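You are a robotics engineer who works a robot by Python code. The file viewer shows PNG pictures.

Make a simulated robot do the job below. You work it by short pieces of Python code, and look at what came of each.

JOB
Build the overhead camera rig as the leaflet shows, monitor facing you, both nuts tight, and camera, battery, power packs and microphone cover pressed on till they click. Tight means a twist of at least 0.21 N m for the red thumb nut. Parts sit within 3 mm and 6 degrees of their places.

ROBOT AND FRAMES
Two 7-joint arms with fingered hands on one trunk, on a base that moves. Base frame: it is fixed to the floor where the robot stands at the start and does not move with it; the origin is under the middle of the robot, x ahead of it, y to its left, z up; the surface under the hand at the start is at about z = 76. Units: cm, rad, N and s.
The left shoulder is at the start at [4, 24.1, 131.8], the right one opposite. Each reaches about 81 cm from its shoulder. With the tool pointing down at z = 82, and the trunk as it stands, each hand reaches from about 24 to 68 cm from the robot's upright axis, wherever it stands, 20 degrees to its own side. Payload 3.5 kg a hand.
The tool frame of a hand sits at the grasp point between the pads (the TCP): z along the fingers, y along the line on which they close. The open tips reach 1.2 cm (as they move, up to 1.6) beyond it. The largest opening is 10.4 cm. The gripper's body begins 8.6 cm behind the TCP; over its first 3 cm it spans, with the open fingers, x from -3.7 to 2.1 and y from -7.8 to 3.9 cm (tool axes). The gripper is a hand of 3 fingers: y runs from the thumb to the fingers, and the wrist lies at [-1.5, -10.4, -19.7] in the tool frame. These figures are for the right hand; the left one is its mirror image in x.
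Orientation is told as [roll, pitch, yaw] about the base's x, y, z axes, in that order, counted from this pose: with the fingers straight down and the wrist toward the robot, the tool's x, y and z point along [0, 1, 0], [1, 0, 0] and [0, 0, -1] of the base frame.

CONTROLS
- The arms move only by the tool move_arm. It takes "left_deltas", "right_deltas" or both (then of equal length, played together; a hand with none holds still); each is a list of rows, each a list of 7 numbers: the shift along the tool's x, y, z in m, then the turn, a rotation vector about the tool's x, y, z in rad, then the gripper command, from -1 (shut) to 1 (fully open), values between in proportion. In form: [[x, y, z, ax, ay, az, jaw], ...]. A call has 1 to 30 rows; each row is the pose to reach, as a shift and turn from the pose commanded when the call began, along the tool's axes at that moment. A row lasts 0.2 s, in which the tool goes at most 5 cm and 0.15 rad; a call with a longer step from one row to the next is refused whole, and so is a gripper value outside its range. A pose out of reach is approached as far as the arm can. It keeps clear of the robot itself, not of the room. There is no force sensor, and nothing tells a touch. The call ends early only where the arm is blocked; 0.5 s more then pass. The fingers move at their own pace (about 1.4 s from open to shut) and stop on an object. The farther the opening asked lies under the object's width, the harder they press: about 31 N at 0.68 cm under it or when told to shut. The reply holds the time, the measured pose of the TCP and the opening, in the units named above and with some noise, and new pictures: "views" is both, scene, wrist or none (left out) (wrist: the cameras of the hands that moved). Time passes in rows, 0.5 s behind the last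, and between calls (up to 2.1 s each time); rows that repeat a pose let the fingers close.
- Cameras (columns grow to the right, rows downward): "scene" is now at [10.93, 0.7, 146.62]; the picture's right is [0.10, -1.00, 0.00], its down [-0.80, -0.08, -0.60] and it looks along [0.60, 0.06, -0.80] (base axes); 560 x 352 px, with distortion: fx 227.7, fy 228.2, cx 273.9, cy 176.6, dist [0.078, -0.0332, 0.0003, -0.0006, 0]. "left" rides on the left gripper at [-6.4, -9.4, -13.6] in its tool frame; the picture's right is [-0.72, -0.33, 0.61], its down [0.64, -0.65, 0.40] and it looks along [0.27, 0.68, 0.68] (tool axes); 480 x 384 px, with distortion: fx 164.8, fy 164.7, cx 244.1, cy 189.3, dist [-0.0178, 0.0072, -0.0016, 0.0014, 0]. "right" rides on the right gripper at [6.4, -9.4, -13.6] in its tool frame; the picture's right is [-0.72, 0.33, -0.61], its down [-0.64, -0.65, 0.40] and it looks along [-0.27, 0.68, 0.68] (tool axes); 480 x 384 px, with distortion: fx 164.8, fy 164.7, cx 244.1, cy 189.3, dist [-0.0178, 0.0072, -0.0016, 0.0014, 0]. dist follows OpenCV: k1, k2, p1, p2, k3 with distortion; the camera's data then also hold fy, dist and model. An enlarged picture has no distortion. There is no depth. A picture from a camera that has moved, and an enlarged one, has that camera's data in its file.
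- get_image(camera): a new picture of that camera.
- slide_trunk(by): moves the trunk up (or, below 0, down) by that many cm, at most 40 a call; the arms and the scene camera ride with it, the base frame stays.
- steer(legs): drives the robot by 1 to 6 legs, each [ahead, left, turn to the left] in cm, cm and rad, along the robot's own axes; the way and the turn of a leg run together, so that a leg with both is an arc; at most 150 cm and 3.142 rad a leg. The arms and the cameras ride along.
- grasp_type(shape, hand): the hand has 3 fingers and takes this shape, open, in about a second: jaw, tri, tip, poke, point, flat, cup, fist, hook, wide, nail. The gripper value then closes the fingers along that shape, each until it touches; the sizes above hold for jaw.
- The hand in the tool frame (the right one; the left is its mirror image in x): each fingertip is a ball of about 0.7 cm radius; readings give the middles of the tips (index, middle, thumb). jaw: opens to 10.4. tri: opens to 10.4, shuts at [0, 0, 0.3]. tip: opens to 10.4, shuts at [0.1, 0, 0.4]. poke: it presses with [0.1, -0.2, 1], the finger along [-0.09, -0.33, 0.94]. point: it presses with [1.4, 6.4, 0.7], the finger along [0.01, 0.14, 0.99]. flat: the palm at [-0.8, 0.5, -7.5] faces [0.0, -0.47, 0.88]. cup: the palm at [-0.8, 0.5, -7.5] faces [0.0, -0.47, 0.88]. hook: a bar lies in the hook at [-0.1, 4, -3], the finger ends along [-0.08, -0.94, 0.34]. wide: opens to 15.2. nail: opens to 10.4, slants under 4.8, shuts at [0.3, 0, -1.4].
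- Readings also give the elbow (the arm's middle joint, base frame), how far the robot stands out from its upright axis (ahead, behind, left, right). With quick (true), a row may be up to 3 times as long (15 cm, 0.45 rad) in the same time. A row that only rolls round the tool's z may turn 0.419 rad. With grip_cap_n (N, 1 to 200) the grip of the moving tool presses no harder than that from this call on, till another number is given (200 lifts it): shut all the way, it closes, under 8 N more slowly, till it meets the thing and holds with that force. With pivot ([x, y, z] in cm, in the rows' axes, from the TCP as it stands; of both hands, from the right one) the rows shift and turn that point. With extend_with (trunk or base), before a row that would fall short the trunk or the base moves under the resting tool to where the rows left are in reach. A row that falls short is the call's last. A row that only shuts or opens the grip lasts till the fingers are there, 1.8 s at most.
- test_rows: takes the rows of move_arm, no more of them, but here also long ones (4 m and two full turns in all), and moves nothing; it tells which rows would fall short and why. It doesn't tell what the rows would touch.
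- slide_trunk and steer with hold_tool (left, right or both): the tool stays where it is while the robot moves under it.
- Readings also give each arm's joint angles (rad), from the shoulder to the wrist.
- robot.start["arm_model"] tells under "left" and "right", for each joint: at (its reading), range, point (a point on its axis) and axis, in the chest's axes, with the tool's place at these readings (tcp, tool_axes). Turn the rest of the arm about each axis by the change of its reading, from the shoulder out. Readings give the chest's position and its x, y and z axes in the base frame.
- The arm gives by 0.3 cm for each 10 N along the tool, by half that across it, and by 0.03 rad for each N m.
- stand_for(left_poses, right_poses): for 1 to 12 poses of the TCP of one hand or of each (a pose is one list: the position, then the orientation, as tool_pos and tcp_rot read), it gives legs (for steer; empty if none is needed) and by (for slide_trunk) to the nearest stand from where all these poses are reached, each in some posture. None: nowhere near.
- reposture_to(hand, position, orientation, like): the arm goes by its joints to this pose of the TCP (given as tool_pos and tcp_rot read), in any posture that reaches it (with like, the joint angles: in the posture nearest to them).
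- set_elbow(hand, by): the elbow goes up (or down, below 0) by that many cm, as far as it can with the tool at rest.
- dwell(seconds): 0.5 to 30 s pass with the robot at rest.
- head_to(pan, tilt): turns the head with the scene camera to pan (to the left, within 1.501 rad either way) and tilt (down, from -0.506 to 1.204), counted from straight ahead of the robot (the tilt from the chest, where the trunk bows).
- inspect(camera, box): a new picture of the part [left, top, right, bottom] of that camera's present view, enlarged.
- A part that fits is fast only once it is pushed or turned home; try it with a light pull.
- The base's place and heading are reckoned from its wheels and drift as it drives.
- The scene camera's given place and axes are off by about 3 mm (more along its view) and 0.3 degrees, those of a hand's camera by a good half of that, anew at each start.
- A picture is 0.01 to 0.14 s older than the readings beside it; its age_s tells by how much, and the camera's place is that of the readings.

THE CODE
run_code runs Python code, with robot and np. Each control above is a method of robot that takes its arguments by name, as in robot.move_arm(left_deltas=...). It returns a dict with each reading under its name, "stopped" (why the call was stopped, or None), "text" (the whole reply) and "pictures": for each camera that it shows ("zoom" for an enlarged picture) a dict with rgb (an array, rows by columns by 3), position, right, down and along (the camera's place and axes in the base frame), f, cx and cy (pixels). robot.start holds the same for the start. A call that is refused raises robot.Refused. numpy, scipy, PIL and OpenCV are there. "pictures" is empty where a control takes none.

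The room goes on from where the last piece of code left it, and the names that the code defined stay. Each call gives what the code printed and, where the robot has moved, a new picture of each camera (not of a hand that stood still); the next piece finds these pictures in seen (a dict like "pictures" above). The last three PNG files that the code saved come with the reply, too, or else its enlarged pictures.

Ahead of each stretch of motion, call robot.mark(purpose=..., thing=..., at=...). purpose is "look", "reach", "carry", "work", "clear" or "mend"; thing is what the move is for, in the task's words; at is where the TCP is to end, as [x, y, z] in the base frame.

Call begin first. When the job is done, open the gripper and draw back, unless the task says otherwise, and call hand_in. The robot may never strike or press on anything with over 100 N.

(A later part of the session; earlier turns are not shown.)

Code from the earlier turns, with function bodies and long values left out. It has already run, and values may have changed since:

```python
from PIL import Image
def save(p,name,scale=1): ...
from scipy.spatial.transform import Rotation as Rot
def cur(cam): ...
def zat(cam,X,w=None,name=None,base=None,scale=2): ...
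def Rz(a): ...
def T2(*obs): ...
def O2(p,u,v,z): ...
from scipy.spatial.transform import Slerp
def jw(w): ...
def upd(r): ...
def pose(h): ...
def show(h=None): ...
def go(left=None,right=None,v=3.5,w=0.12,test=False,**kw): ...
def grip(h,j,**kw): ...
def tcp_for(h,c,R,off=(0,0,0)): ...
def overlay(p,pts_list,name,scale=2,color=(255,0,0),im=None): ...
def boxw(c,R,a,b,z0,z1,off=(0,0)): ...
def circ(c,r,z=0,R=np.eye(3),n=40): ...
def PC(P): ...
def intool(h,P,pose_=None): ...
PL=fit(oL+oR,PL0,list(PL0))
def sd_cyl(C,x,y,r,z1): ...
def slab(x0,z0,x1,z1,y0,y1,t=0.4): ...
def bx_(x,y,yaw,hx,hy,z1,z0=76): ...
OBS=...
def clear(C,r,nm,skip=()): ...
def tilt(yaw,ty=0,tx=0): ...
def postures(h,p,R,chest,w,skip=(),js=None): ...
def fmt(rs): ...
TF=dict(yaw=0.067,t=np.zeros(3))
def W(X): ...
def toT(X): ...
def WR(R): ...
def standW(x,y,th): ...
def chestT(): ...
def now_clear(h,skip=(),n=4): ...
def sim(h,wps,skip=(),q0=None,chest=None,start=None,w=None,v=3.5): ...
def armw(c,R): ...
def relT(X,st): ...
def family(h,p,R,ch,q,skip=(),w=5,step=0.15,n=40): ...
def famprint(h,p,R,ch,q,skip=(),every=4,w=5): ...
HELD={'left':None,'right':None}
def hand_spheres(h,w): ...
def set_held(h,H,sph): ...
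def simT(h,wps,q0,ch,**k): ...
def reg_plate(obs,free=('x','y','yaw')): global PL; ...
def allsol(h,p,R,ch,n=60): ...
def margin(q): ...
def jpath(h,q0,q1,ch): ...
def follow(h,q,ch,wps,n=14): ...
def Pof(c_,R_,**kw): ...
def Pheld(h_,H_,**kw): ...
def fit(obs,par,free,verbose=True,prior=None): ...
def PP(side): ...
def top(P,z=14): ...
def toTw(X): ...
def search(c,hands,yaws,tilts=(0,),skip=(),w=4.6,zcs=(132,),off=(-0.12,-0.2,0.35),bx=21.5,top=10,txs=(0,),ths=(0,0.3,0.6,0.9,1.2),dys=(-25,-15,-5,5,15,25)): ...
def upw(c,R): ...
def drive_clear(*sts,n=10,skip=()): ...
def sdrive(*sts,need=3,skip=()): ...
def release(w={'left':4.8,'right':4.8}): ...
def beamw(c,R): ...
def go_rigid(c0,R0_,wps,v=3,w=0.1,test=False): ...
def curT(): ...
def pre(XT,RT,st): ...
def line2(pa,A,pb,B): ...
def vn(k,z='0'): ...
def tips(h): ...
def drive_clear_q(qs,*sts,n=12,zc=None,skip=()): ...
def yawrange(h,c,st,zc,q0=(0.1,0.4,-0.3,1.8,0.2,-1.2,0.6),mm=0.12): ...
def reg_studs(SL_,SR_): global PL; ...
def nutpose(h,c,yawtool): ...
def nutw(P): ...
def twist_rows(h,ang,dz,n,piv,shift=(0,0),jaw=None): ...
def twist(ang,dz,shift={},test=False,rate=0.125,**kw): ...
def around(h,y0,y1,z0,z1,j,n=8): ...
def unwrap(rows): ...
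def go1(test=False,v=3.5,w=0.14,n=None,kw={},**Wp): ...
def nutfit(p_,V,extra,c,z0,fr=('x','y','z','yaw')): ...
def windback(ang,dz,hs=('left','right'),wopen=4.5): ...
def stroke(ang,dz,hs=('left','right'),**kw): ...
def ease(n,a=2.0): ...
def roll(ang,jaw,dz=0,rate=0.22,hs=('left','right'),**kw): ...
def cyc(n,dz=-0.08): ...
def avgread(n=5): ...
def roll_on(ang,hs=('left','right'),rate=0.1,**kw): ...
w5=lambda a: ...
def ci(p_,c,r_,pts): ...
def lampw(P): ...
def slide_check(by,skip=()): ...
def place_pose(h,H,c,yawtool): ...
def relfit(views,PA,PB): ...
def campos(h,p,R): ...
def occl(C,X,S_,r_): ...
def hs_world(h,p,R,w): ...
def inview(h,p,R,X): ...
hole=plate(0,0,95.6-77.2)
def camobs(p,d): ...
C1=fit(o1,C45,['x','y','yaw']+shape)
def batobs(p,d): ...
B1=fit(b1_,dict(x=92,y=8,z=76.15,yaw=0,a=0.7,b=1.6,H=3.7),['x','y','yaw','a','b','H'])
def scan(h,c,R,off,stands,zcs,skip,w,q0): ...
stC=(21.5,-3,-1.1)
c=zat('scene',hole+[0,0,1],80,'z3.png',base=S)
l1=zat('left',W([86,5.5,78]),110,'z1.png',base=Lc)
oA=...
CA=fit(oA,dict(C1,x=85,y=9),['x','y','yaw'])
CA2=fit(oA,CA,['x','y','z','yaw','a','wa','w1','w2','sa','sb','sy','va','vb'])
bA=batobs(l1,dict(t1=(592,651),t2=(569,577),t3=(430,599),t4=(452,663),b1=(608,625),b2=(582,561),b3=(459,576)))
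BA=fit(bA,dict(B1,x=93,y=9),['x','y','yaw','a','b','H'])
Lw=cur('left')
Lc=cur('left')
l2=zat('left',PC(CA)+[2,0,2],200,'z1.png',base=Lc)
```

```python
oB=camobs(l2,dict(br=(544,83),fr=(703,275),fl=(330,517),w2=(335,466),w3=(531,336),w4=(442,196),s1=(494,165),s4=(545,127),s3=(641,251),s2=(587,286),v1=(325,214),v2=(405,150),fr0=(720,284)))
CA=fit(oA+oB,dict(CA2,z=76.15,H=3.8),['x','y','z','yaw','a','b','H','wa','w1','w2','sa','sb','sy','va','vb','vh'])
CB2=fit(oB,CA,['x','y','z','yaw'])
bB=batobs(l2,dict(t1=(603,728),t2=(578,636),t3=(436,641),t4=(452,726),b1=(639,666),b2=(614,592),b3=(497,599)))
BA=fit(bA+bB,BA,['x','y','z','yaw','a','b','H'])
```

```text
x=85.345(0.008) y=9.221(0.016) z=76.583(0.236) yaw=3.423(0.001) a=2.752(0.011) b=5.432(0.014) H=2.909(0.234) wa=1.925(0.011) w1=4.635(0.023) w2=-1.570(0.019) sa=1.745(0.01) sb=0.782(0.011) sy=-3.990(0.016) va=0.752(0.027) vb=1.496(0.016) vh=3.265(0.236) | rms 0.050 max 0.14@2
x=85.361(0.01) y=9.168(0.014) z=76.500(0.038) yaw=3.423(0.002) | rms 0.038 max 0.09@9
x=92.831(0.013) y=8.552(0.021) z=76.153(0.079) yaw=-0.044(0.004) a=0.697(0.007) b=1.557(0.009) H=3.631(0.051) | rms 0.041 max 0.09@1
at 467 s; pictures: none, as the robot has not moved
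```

```python
Rc=tilt(CB2['yaw']-2*np.pi,0,0.12); cg=PC(CB2)+Rz(CB2['yaw'])@[0.46,0,0]; cg[2]=78.2
pc=tcp_for('left',cg,Rc,(-0.2,0,0.35)); print(pc)
wl=[(pc+[-0.2,0,3.2],Rc,jw(8.4)),(pc,Rc,jw(8.4))]
sim('left',wl,skip=('cam',))
go(left=wl,v=2.0)
l3=zat('left',cg,200,'z1.png')
```

```text
[84.823  9.221 78.547]
sim left end q [ 0.04  0.97 -0.02  0.75  1.47 -1.55 -2.58] [(2.0, 'batt', 'hand', [83.0, 6.0, 79.0]), (4.1, 'window', 'wrist', [83.0, 6.0, 82.0]), (4.9, 'leaflet', 'elbow', [83.0, 6.0, 79.0]), (6.1, 'sill', 'hand', [83.0, 6.0, 80.0])]
left at [84.89, 9.32, 78.54] [0.005, 0.123, -2.859] w 8.36 err [ 0.07  0.1  -0.01]
at 468 s; pictures: scene, left, z1.png
```

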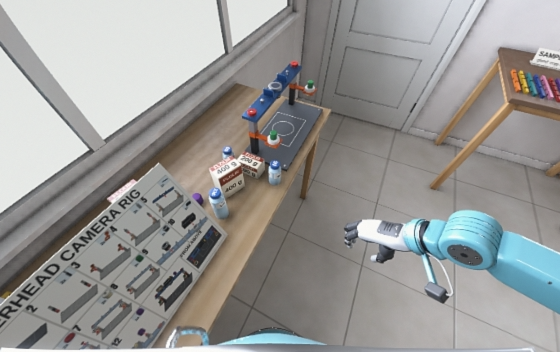

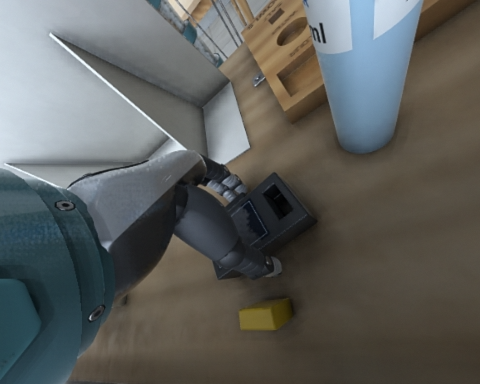

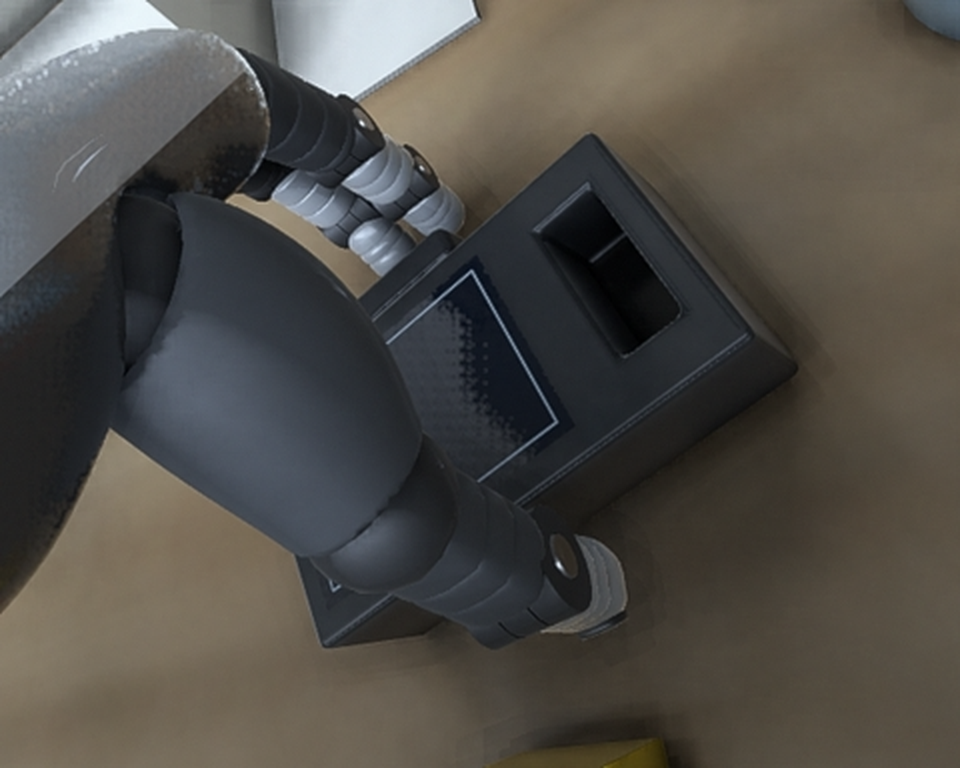

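```python
grip('left',-1,grip_cap_n=20)
l4=zat('left',cg,200,'z1.png')
```

```text
left grip 6.23 [84.92, 9.35, 78.54] [0.005, 0.123, -2.859] [[-0.66, 3.74, 0.35], [1.13, 3.82, 0.46], [-0.03, -3.87, 0.33]]
at 470 s; pictures: scene, left, z1.png
```

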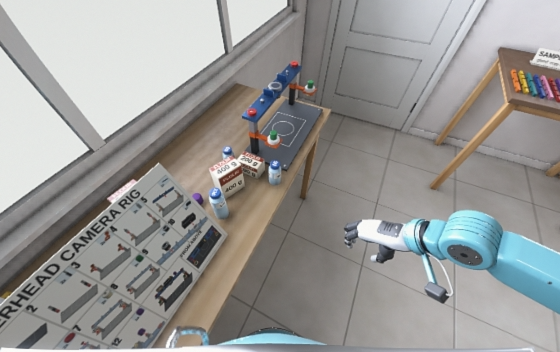

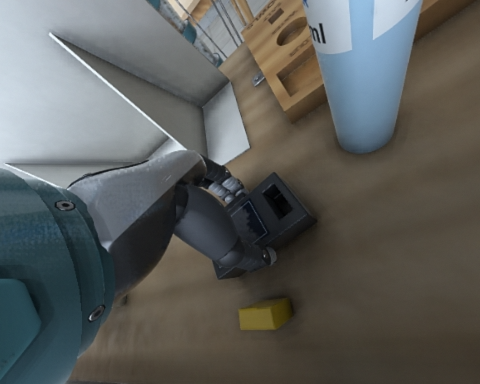

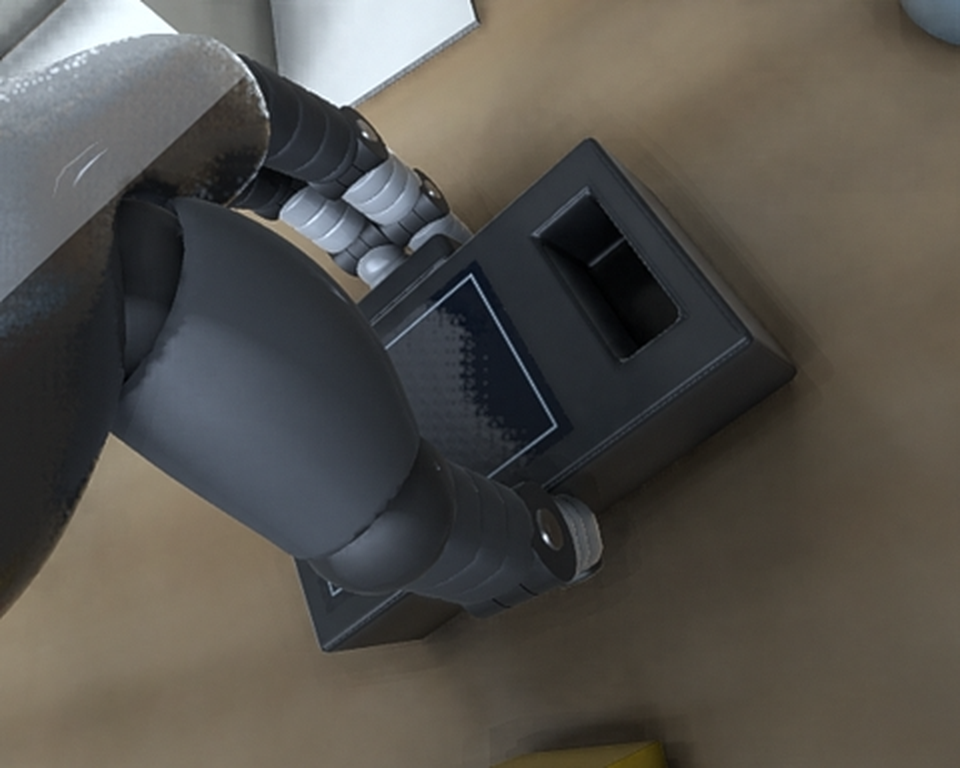

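```python
oD=camobs(l4,dict(br=(591,137),fr=(757,339),fl=(322,653),w2=(334,593),w3=(556,428),w4=(472,275),s1=(531,235),s4=(589,185),s3=(688,318),s2=(620,364),fr0=(797,374),fl0=(424,638)))
CD=fit(oA+oB+oD,dict(CA,z=76.15,H=3.4),['x','y','z','yaw','a','b','H','wa','w1','w2','sa','sb','sy','va','vb','vh'])
CD2=fit(oD,CD,['x','y','z','yaw'])
Pd=fit([(l4,'[ia,sy+ib,H-d]',590,264),(l4,'[ia,sy-ib,H-d]',623,237),(l2,'[ia,sy+ib,H-d]',534,181),(l2,'[ia,sy-ib,H-d]',564,158),(l1,'[ia,sy+ib,H-d]',484,173),(l1,'[ia,sy-ib,H-d]',521,150)],dict(CD,ia=1.62,ib=0.75,d=2.3),['ia','ib','d'])
HC=intool('left',CD2)
HELD['left']=np.array([[*(HC[0]+HC[1]@[x,y,1.7]),2.2] for x in(-1.1,1.1) for y in(-3.8,-1.3,1.3,3.8)])
OBS.pop('cam',None)
print('batt T',toT(PC(BA)),BA['yaw']-TF['yaw'])
Ls=cur('left')
for u in(300,380,460): pass
cb=toT(top(BA,3.0)); OBS['batt']=('box',toT(top(BA,1.8)),Rz(BA['yaw']-TF['yaw']),[0.7,1.56,1.8])
for ty in(0,-0.1):
    print('ty',ty)
    scan('right',cb,tilt(BA['yaw']-TF['yaw']+np.pi/2,ty,0),(-0.22,0,0.35),[(21.5,y,th) for y in(-8,-3,2,7,12,17) for th in(0.8,0.95,1.1,1.25)],(124,127,130),('batt',),4.8,[0,1.2,-0.3,1.0,2.2,-0.8,-1.5])
```

```text
x=85.349(0.007) y=9.194(0.012) z=75.954(0.051) yaw=3.423(0.001) a=2.758(0.009) b=5.440(0.011) H=3.471(0.049) wa=1.932(0.009) w1=4.649(0.019) w2=-1.566(0.016) sa=1.751(0.008) sb=0.784(0.009) sy=-4.002(0.013) va=0.766(0.026) vb=1.500(0.016) vh=3.818(0.072) | rms 0.049 max 0.15@2
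x=85.386(0.012) y=9.195(0.015) z=75.983(0.029) yaw=3.422(0.002) | rms 0.035 max 0.08@1
ia=1.451(0.021) ib=0.527(0.012) d=1.948(0.059) | rms 0.063 max 0.11@1
left in tool: origin [ 0.27 -0.09  2.59] rot vs upright [-0.005 -0.123 -0.002]
batt T [91.438  4.95  76.153] -0.07547368849994682
ty 0
3.7 (21.5, -8, 1.25) 130
      (0.74, (2.8, 'leaflet', 'elbow'), [0.07, 0.9, 0.1, 0.78, 1.69, -0.89, -1.32])
      (0.74, (4.0, 'window', 'wrist'), [0.1, 1.05, -0.3, 0.78, 2.11, -0.74, -1.39])
      (0.37, (4.3, 'window', 'wrist'), [0.22, 1.15, -0.7, 0.78, 2.5, -0.65, -1.52])
3.3 (21.5, -3, 1.25) 127
      (0.78, (3.9, 'window', 'wrist'), [-0.31, 1.09, 0.1, 0.99, 2.08, -0.77, -1.35])
      (0.27, (4.2, 'window', 'wrist'), [-0.26, 1.27, -0.3, 0.99, 2.59, -0.63, -1.56])
3.2 (21.5, -8, 1.25) 127
      (0.93, (2.3, 'leaflet', 'elbow'), [-0.08, 1.0, 0.1, 0.96, 1.78, -0.84, -1.19])
      (0.64, (3.8, 'window', 'wrist'), [-0.04, 1.18, -0.3, 0.96, 2.22, -0.67, -1.31])
      (0.28, (4.2, 'window', 'wrist'), [0.13, 1.28, -0.7, 0.96, 2.59, -0.58, -1.47])
3.2 (21.5, 12, 0.95) 130
      (0.43, (2.3, 'leaflet', 'elbow'), [0.36, 0.86, 0.1, 0.47, 1.56, -1.16, -1.71])
      (0.43, (3.8, 'leaflet', 'elbow'), [0.37, 0.94, -0.3, 0.46, 1.96, -1.07, -1.73])
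      (0.43, (3.7, 'window', 'wrist'), [0.44, 1.01, -0.7, 0.47, 2.33, -1.0, -1.79])
ty -0.1
4.5 (21.5, -3, 1.25) 130
      (0.89, (4.7, 'leaflet', 'elbow'), [-0.27, 1.0, 0.1, 0.98, 1.94, -0.68, -1.38])
      (0.39, (6.2, 'window', 'wrist'), [-0.23, 1.18, -0.3, 0.98, 2.47, -0.52, -1.59])
3.7 (21.5, -8, 1.25) 130
      (0.91, (2.8, 'leaflet', 'elbow'), [-0.07, 0.92, 0.1, 0.95, 1.66, -0.74, -1.24])
      (0.75, (5.8, 'window', 'wrist'), [-0.03, 1.09, -0.3, 0.95, 2.11, -0.56, -1.34])
      (0.33, (6.2, 'window', 'wrist'), [0.12, 1.21, -0.7, 0.95, 2.54, -0.45, -1.54])
3.1 (21.5, -8, 1.25) 127
      (0.95, (3.0, 'leaflet', 'elbow'), [-0.2, 1.03, 0.1, 1.11, 1.75, -0.68, -1.13])
      (0.63, (5.7, 'window', 'wrist'), [-0.16, 1.24, -0.3, 1.11, 2.24, -0.48, -1.3])
      (0.22, (6.2, 'window', 'wrist'), [0.05, 1.34, -0.7, 1.11, 2.64, -0.39, -1.52])
3.0 (21.5, 2, 1.1) 127
      (0.98, (2.1, 'leaflet', 'elbow'), [-0.17, 1.02, 0.1, 1.08, 1.79, -0.78, -1.3])
      (0.6, (6.0, 'window', 'wrist'), [-0.12, 1.22, -0.3, 1.08, 2.26, -0.59, -1.46])
      (0.23, (6.1, 'window', 'wrist'), [0.07, 1.32, -0.7, 1.08, 2.63, -0.5, -1.65])
at 470 s; pictures: none, as the robot has not moved
```

```python
pl,Rl=pose('left')
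robot.mark(purpose='carry',thing='camera body',at=[66.5,-84,99.3])
go(left=[(pl+[0,0,2.5],Rl,-1),(pl+[-2,0,6.5],Rl,-1)],v=1.6)
slide_check(24)
upd(robot.slide_trunk(by=24)); show()
l5=zat('left',pose('left')[0],200,'z1.png')
stB=(21.3,-2.5,1.25); RbT=tilt(BA['yaw']-TF['yaw']+np.pi/2,-0.08,0); pbT=tcp_for('right',cb,RbT,(-0.22,0,0.35))
pp,Rp=pre(np.r_[pbT[:2]+[-2.5,0],108],RbT,stB)
stP=(18,-87.4,0); RlT=tilt(0,0,0.12)
pq,Rq=pre([58,-80,114],tilt(-0.1,0,0.12),stP)
print(toT(pp),toT(pq))
wl=[(pose('left')[0]+[-5,-3,4],None,-1),(pq,Rq,-1)]
wl[0]=(wl[0][0],Rz(0.15)@pose('left')[1],-1)
wr=[(pp,Rp,jw(4.8))]
ql=sim('left',wl,w=6.3); qr=sim('right',wr)
drive_clear_q({'left':ql,'right':qr},stB,n=30)
go(left=wl,right=wr,test=True)
```

```text
left at [82.94, 9.24, 84.94] [0.005, 0.125, -2.859] w 6.02 err [ 0.02 -0.11 -0.1 ]
left [(np.float64(-0.6), (5.8, 'window', 'wrist')), (np.float64(-0.2), (5.7, 'window', 'wrist')), (np.float64(0.2), (5.6, 'window', 'wrist')), (np.float64(0.5), (5.7, 'window', 'wrist'))]
right [(np.float64(-1.5), (42.6, 'b90', 'hand')), (np.float64(-1.1), (42.6, 'b90', 'hand')), (np.float64(-0.7), (42.6, 'b90', 'hand')), (np.float64(-0.3), (42.6, 'b90', 'hand')), (np.float64(-0.0), (42.6, 'b90', 'hand'))]
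left [82.88, 9.23, 108.95] [0.005, 0.123, -2.859] w 5.95 q [-0.26, 0.988, 0.29, 1.133, 1.442, -1.688, -2.34] el [67.11, 21.73, 137.79]
right [18.45, -39.43, 113.88] [0.002, 0.0, -0.193] w 4.26 q [0.169, 1.086, -0.717, 2.15, 0.925, -0.799, -0.068] el [-18.43, -30.07, 138.7]
t 474.8 base [22.88, -0.52, -1.086] chest [22.68, -0.93, 153.93] out [37.7, 24.0, 71.5, 57.4]
[-21.723 -54.382 108.   ] [ 45.412 -34.64  114.   ]
sim left end q [ 0.11 -0.12 -0.39  1.91 -0.21 -1.54  0.23] [(6.2, 'window', 'wrist', [81.0, 6.0, 110.0]), (7.4, 'leaflet', 'hand', [70.0, -2.0, 113.0]), (16.0, 'b180', 'hand', [81.0, 6.0, 110.0]), (18.4, 'support', 'hand', [66.0, -6.0, 114.0])]
no ik at [-12.4 -51.  109.5] [ 0.06  1.59 -0.99  1.73  2.8  -0.09 -1.61]
sim right end q [ 0.06  1.59 -0.99  1.73  2.8  -0.09 -1.61] [(42.9, 'b90', 'hand', [15.0, -41.0, 114.0]), (44.3, 'b135', 'hand', [15.0, -41.0, 114.0]), (47.1, 'armL', 'hand', [15.0, -41.0, 114.0]), (47.5, 'fl400', 'hand', [15.0, -41.0, 114.0])]
left (8.7, 'leaflet', 'hand') right (5.9, 'leaflet', 'hand') max x 21.3
19 rows: right hand would fall short: row 15, 16, 17, 18, 19 (row 15: joint 3, 5 at its end (1 is at the shoulder); short by 1.8 cm and 0.035 rad; another posture of the arm reaches the last pose; with extend_with the robot looks for a place from which the rows are in reach)
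left fingertips at the last pose, as now bent (base frame): [[48.8, -36.0, 113.2], [50.4, -35.3, 113.2], [46.5, -28.8, 114.3]]
right fingertips at the last pose, as now bent (base frame): [[-16.1, -56.0, 107.6], [-17.4, -57.1, 107.7], [-20.4, -52.1, 107.7]]
at 475 s; pictures: scene, right, left, z1.png
```

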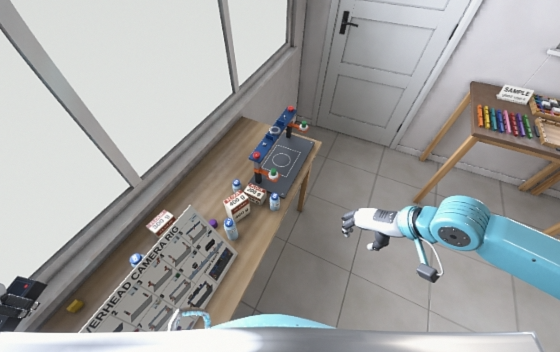

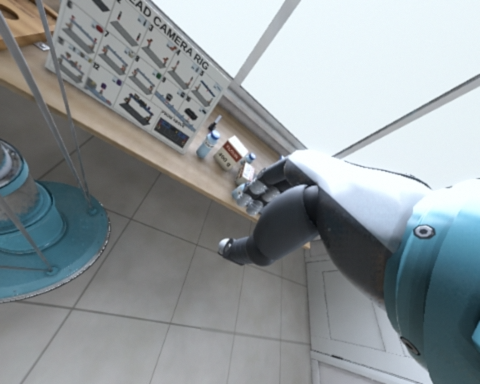

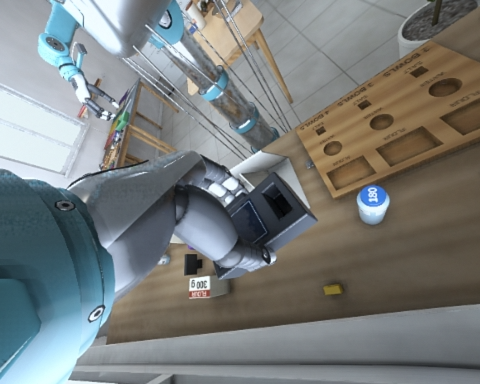

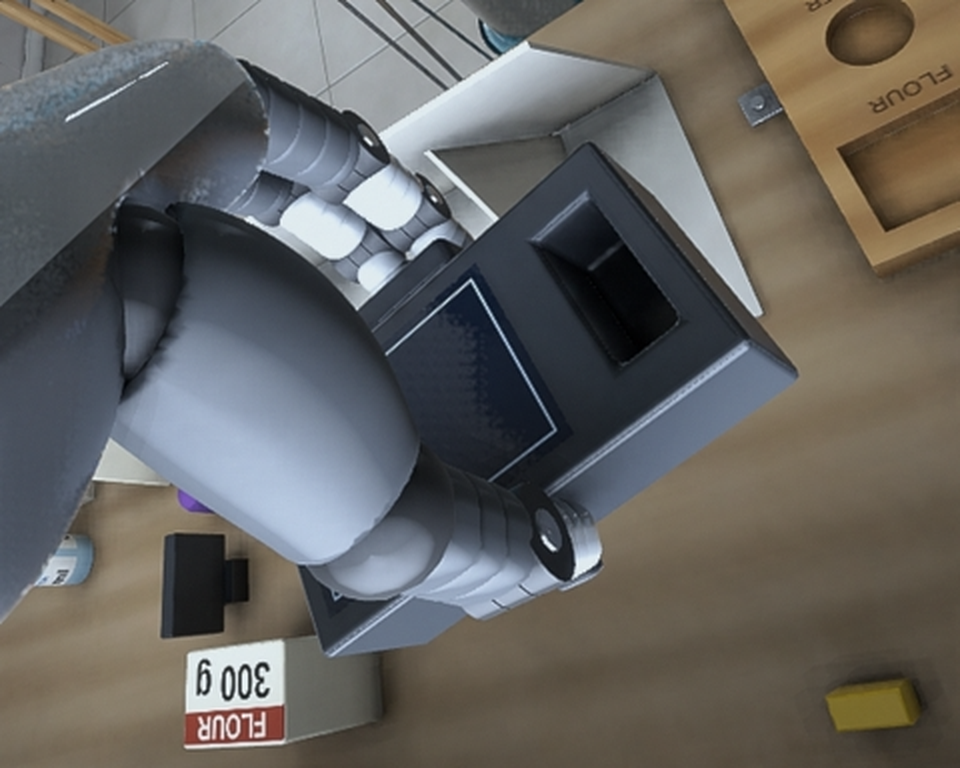

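```python
pr,Rr=pose('right')
for st in((21.3,-2.5,1.25),(21.3,-2.5,1.15),(21.5,3,1.1),(21.5,6,1.0),(21.5,10,0.95)):
  for ty in(-0.08,0):
    RbT=tilt(BA['yaw']-TF['yaw']+np.pi/2,ty,0); pbT=tcp_for('right',cb,RbT,(-0.22,0,0.35))
    pp,Rp=pre(np.r_[pbT[:2]+[-2.5,0],106.5],RbT,st)
    for lead in(0,0.4):
        wr=[((pr+pp)/2+[0,0,-3],Rz(lead)@Slerp([0,1],Rot.from_matrix([Rr,Rp]))(0.5).as_matrix(),jw(4.8)),(pp,Rp,jw(4.8))]
        import io,contextlib
        buf=io.StringIO()
        with contextlib.redirect_stdout(buf): qr=sim('right',wr); t=go(right=wr,test=True)
        print(st,ty,lead,qr.round(2),'NOIK' if 'no ik' in buf.getvalue() else '',t['text'][:60].split('\n')[0])
```

```text
(21.3, -2.5, 1.25) -0.08 0 [-0.54  1.28 -0.12  1.22  2.42 -0.42 -1.42]  every row is in reach
(21.3, -2.5, 1.25) -0.08 0.4 [-0.46  1.36 -0.34  1.22  2.76 -0.37 -1.64]  every row is in reach
(21.3, -2.5, 1.25) 0 0 [-0.41  1.27 -0.23  1.12  2.49 -0.54 -1.45]  every row is in reach
(21.3, -2.5, 1.25) 0 0.4 [-0.34  1.33 -0.39  1.12  2.68 -0.51 -1.56]  every row is in reach
(21.3, -2.5, 1.15) -0.08 0 [-0.09  1.24 -0.44  1.17  2.17 -0.49 -1.25]  every row is in reach
(21.3, -2.5, 1.15) -0.08 0.4 [-0.05  1.26 -0.53  1.17  2.25 -0.46 -1.29]  every row is in reach
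(21.3, -2.5, 1.15) 0 0 [-0.02  1.19 -0.44  1.06  2.19 -0.63 -1.28]  every row is in reach
(21.3, -2.5, 1.15) 0 0.4 [ 0.02  1.22 -0.52  1.06  2.26 -0.6  -1.31]  every row is in reach
(21.5, 3, 1.1) -0.08 0 [-0.2   1.26 -0.38  1.17  2.31 -0.51 -1.41]  every row is in reach
(21.5, 3, 1.1) -0.08 0.4 [-0.16  1.29 -0.48  1.17  2.41 -0.49 -1.47]  every row is in reach
(21.5, 3, 1.1) 0 0 [-0.1   1.22 -0.4   1.06  2.3  -0.66 -1.41]  every row is in reach
(21.5, 3, 1.1) 0 0.4 [-0.07  1.25 -0.49  1.06  2.38 -0.63 -1.44]  every row is in reach
(21.5, 6, 1.0) -0.08 0 [ 0.01  1.19 -0.47  1.1   2.14 -0.62 -1.38]  every row is in reach
(21.5, 6, 1.0) -0.08 0.4 [ 0.04  1.21 -0.54  1.1   2.2  -0.6  -1.4 ]  every row is in reach
(21.5, 6, 1.0) 0 0 [ 0.1   1.15 -0.48  0.99  2.14 -0.76 -1.39]  every row is in reach
(21.5, 6, 1.0) 0 0.4 [ 0.13  1.17 -0.54  0.99  2.19 -0.74 -1.41]  every row is in reach
(21.5, 10, 0.95) -0.08 0 [ 0.03  1.18 -0.46  1.06  2.17 -0.69 -1.47]  every row is in reach
(21.5, 10, 0.95) -0.08 0.4 [ 0.06  1.2  -0.53  1.06  2.23 -0.67 -1.49]  every row is in reach
(21.5, 10, 0.95) 0 0 [ 0.13  1.14 -0.48  0.93  2.15 -0.83 -1.47]  every row is in reach
(21.5, 10, 0.95) 0 0.4 [ 0.15  1.15 -0.54  0.93  2.2  -0.81 -1.48]  every row is in reach
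at 475 s; pictures: scene
```

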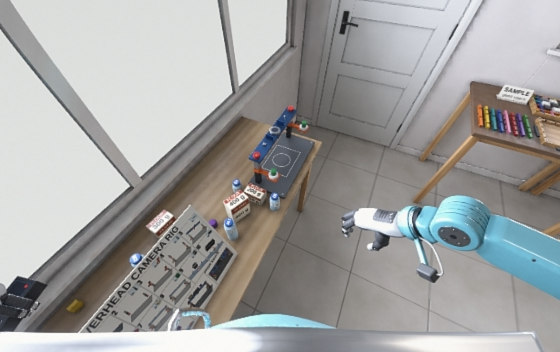

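```python
stB=(21.3,-2.5,1.22); RbT=tilt(BA['yaw']-TF['yaw']+np.pi/2,-0.06,0); pbT=tcp_for('right',cb,RbT,(-0.22,0,0.35))
pp,Rp=pre(np.r_[pbT[:2]+[-2.5,0],106.5],RbT,stB)
wr=[((pr+pp)/2+[0,0,-3],Slerp([0,1],Rot.from_matrix([Rr,Rp]))(0.5).as_matrix(),jw(4.8)),(pp,Rp,jw(4.8))]
ql=sim('left',wl,w=6.3); qr=sim('right',wr); t=go(left=wl,right=wr,test=True,w=0.1)
if 'every row' in t['text']:
    robot.mark(purpose='reach',thing='battery (camera body held in the left hand)',at=W(pbT).round(1).tolist())
    go(left=wl,right=wr,w=0.1); show(); drive_clear(stB,n=30)
```

```text
sim left end q [ 0.11 -0.12 -0.39  1.91 -0.21 -1.54  0.23] [(6.2, 'window', 'wrist', [81.0, 6.0, 110.0]), (7.4, 'leaflet', 'hand', [70.0, -2.0, 113.0]), (16.0, 'b180', 'hand', [81.0, 6.0, 110.0]), (18.4, 'support', 'hand', [66.0, -6.0, 114.0])]
sim right end q [-0.36  1.28 -0.27  1.18  2.39 -0.46 -1.39] [(42.7, 'b90', 'hand', [15.0, -41.0, 113.0]), (44.1, 'b135', 'hand', [15.0, -41.0, 113.0]), (46.9, 'armL', 'hand', [15.0, -41.0, 113.0]), (47.3, 'fl400', 'hand', [15.0, -41.0, 113.0])]
20 rows: every row is in reach
left fingertips at the last pose, as now bent (base frame): [[48.8, -36.0, 113.2], [50.4, -35.3, 113.2], [46.5, -28.8, 114.3]]
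right fingertips at the last pose, as now bent (base frame): [[-14.4, -57.1, 106.1], [-15.7, -58.3, 106.2], [-18.8, -53.4, 106.2]]
left at [47.92, -32.45, 113.9] [0.002, 0.121, -1.188] w 5.92 err [-0.15  0.01 -0.1 ]
right at [-16.78, -55.47, 106.65] [-0.056, -0.005, -0.814] w 4.69 err [0.01 0.05 0.15]
left [47.92, -32.45, 113.9] [0.002, 0.121, -1.188] w 5.92 q [0.262, 0.164, -0.651, 1.92, 0.007, -1.581, 0.578] el [52.26, 1.12, 125.3]
right [-16.78, -55.47, 106.65] [-0.056, -0.005, -0.814] w 4.69 q [-0.387, 1.278, -0.236, 1.189, 2.382, -0.461, -1.381] el [-23.44, -26.31, 144.2]
t 479.2 base [22.88, -0.52, -1.086] chest [22.68, -1.01, 153.94] out [47.0, 24.0, 33.7, 68.7]
drive clear (8.0, 'window', 'wrist', 'right') max base x 21.3
at 479 s; pictures: scene, right, left
```

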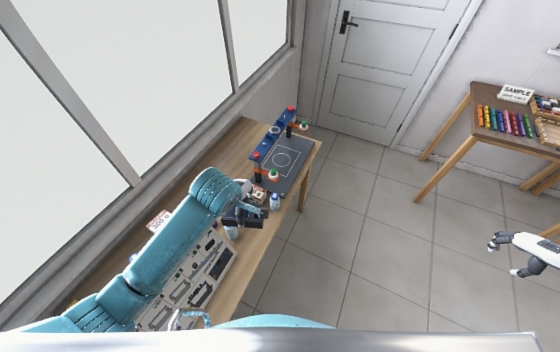

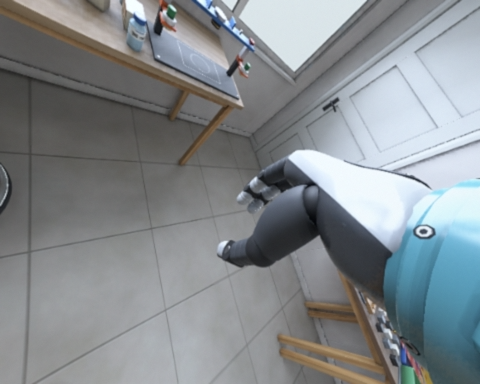

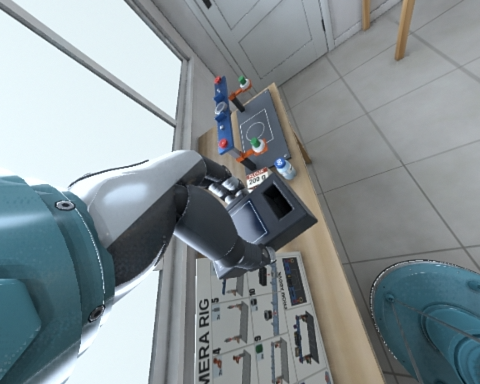

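```python
sdrive(stB); print(curT())
Rc_=cur('right'); r1=zat('right',top(BA,2),80,'z1.png',base=Rc_)
overlay(Rc_,[[W([95.2,y,85.7]) for y in np.linspace(-10,45,20)]]+boxw(PC(BA),BA['yaw'],0.7,1.56,0,3.6),'o.png',2)
slide_check(-22,skip=('batt',))
```

```text
drive clear (8.0, 'window', 'wrist', 'right') max base x 21.3
left [27.61, 38.59, 114.01] [-0.001, 0.12, 1.149] w 5.89 q [0.26, 0.166, -0.649, 1.922, 0.01, -1.578, 0.574] el [0.21, 18.56, 125.2]
right [89.29, 8.34, 106.69] [-0.06, -0.003, 1.528] w 4.69 q [-0.384, 1.278, -0.241, 1.192, 2.379, -0.457, -1.375] el [72.87, -16.5, 144.18]
t 485.0 base [22.57, -1.66, 1.259] chest [22.69, -1.32, 153.98] out [47.0, 24.0, 33.8, 68.6]
[20.892 -3.053  1.228]
left [(np.float64(-1.3), (20.8, 'board', 'hand')), (np.float64(-1.0), (20.8, 'board', 'hand')), (np.float64(-0.7), (20.8, 'board', 'hand')), (np.float64(-0.4), (20.8, 'board', 'hand'))]
right [(np.float64(-0.3), (5.1, 'sill', 'hand')), (np.float64(-0.1), (5.1, 'sill', 'hand')), (np.float64(0.2), (5.1, 'sill', 'hand'))]
at 485 s; pictures: scene, right, left, z1.png, o.png
```

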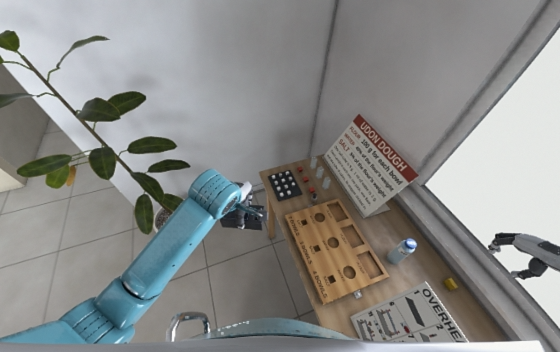

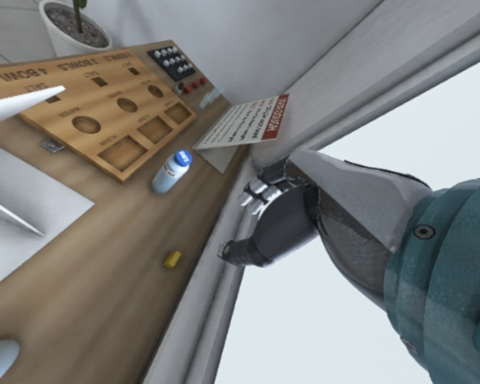

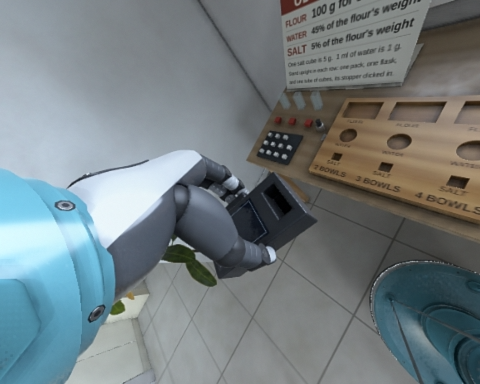

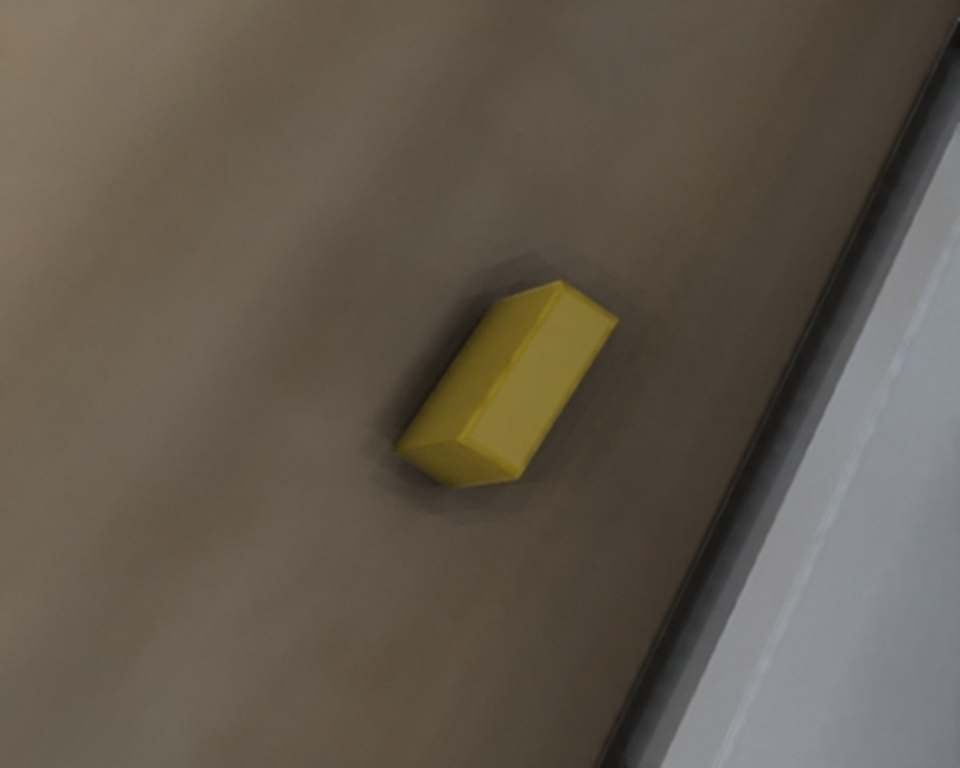

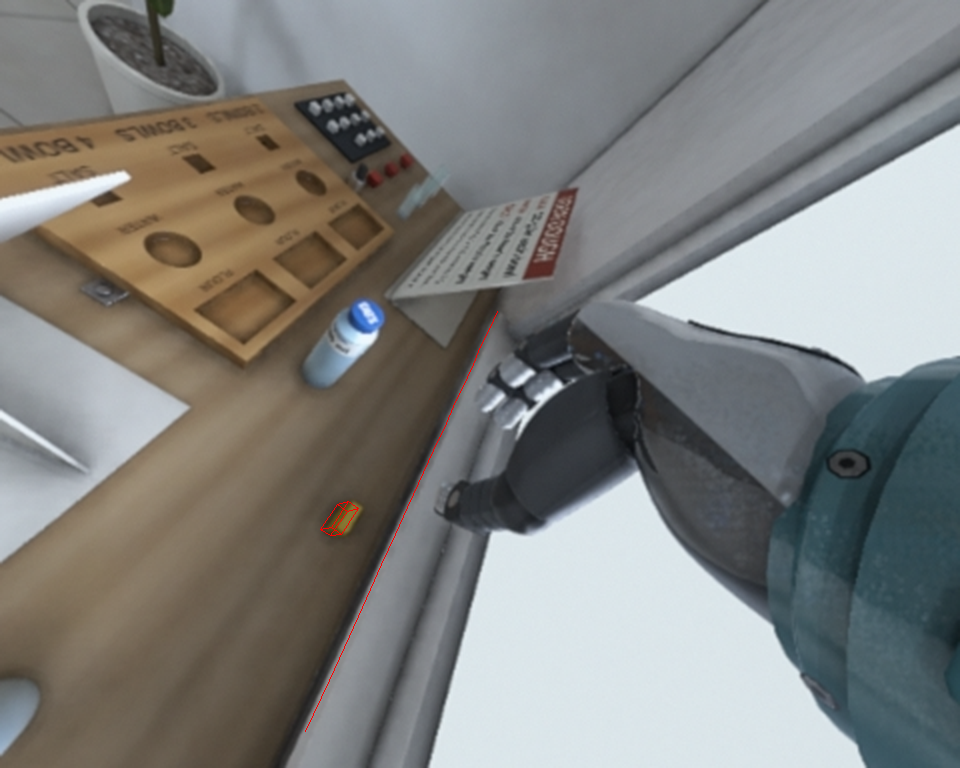

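```python
S=cur('scene'); Lc=cur('left'); save(S,'s.png',2); save(Lc,'l.png',2)
m1=zat('scene',W([60.5,53,79]),70,None,base=S); m2=zat('left',W([60.5,53,79]),80,None,base=Lc)
im=Image.new('RGB',(1120+960,768)); im.paste(Image.fromarray(m1['rgb']).resize((1120,700),Image.LANCZOS),(0,0)); im.paste(Image.fromarray(m2['rgb']).resize((960,768),Image.LANCZOS),(1120,0)); im.save('z1.png')
TFm=dict(TF)
```

```text
at 485 s; pictures: s.png, l.png
```

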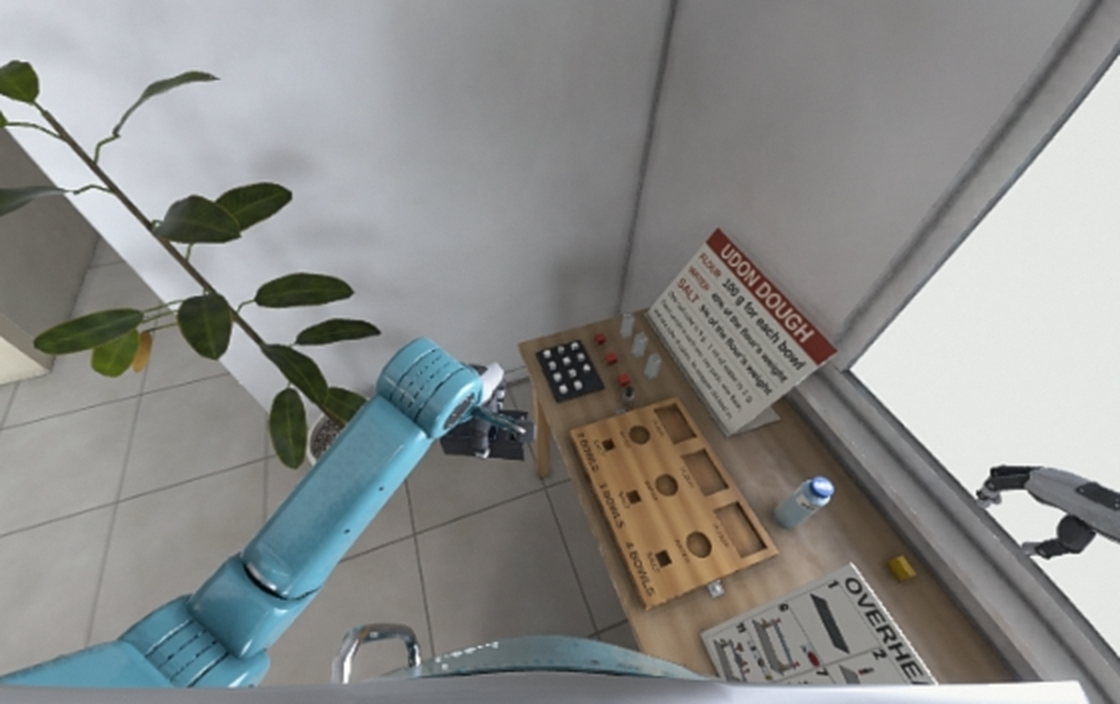

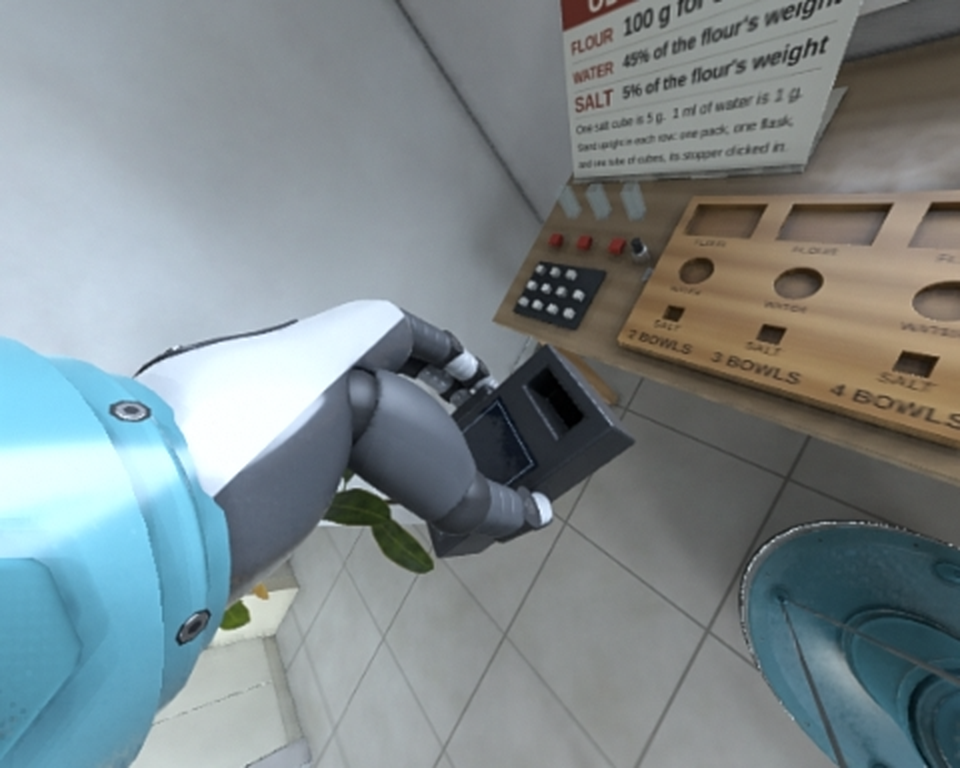

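```python
X,res=T2((S,292,467),(Lc,432,570)); print('leaf',toT(X),res)
X,res=T2((S,140,372),(Lc,266,598)); print('leaf2',toT(X),res)
X,res=T2((S,345,425),(Rc_,150,55)); print('pot',toT(X),res)
for z in(100,120,140): print(z,toT(O2(S,160,235,z)),toT(O2(S,45,115,z)))
b1=batobs(r1,dict(t1=(619,320),t2=(560,280),t3=(459,438),t4=(519,479),b2=(495,301),b3=(394,451),b4=(450,488)))
BR=fit(b1,BA,['x','y','yaw'])
```

```text
leaf [-21.283  77.355  54.222] [0.35, 0.35]
leaf2 [-40.46   95.287  83.223] [0.16, 0.16]
pot [-17.061 105.184  22.742] [2.58, 2.58]
100 [-29.867 119.755 100.   ] [-70.147 195.732 100.   ]
120 [-14.236  86.539 120.   ] [-42.819 140.452 120.   ]
140 [  1.394  53.322 140.   ] [-15.491  85.172 140.   ]
x=93.252(0.012) y=8.793(0.01) yaw=-0.038(0.007) | rms 0.030 max 0.05@1
at 485 s; pictures: none, as the robot has not moved
```

```python
TF['t']=TF['t']+np.r_[(PC(BR)-PC(BA))[:2],0]
upd(robot.slide_trunk(by=-23)); show()
Rc_=cur('right'); r2=zat('right',top(BR,2),90,'z1.png',base=Rc_); now_clear('right',('batt',))
overlay(Rc_,[[W([95.2,y,z]) for y in np.linspace(-5,45,20)] for z in(85.7,82.8)],'o.png',2)
```

```text
left [27.71, 38.52, 91.13] [-0.002, 0.118, 1.151] w 5.89 q [0.176, 0.045, -0.536, 1.997, -0.12, -1.593, 0.417] el [3.09, 15.82, 100.85]
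right [89.34, 8.43, 83.69] [-0.06, -0.004, 1.528] w 4.69 q [-0.4, 0.906, 0.38, 1.243, 1.627, -0.81, -1.126] el [68.43, -17.66, 113.43]
t 488.4 base [22.56, -1.66, 1.257] chest [23.32, 0.62, 130.89] out [47.0, 24.0, 30.7, 68.9]
right clear [(3.9, 'leaflet', 'elbow'), (5.5, 'sill', 'hand'), (7.8, 'b150', 'cam'), (8.3, 'window', 'wrist')] q [-0.4, 0.906, 0.38, 1.243, 1.627, -0.81, -1.126]
at 488 s; pictures: scene, right, left, z1.png, o.png
```

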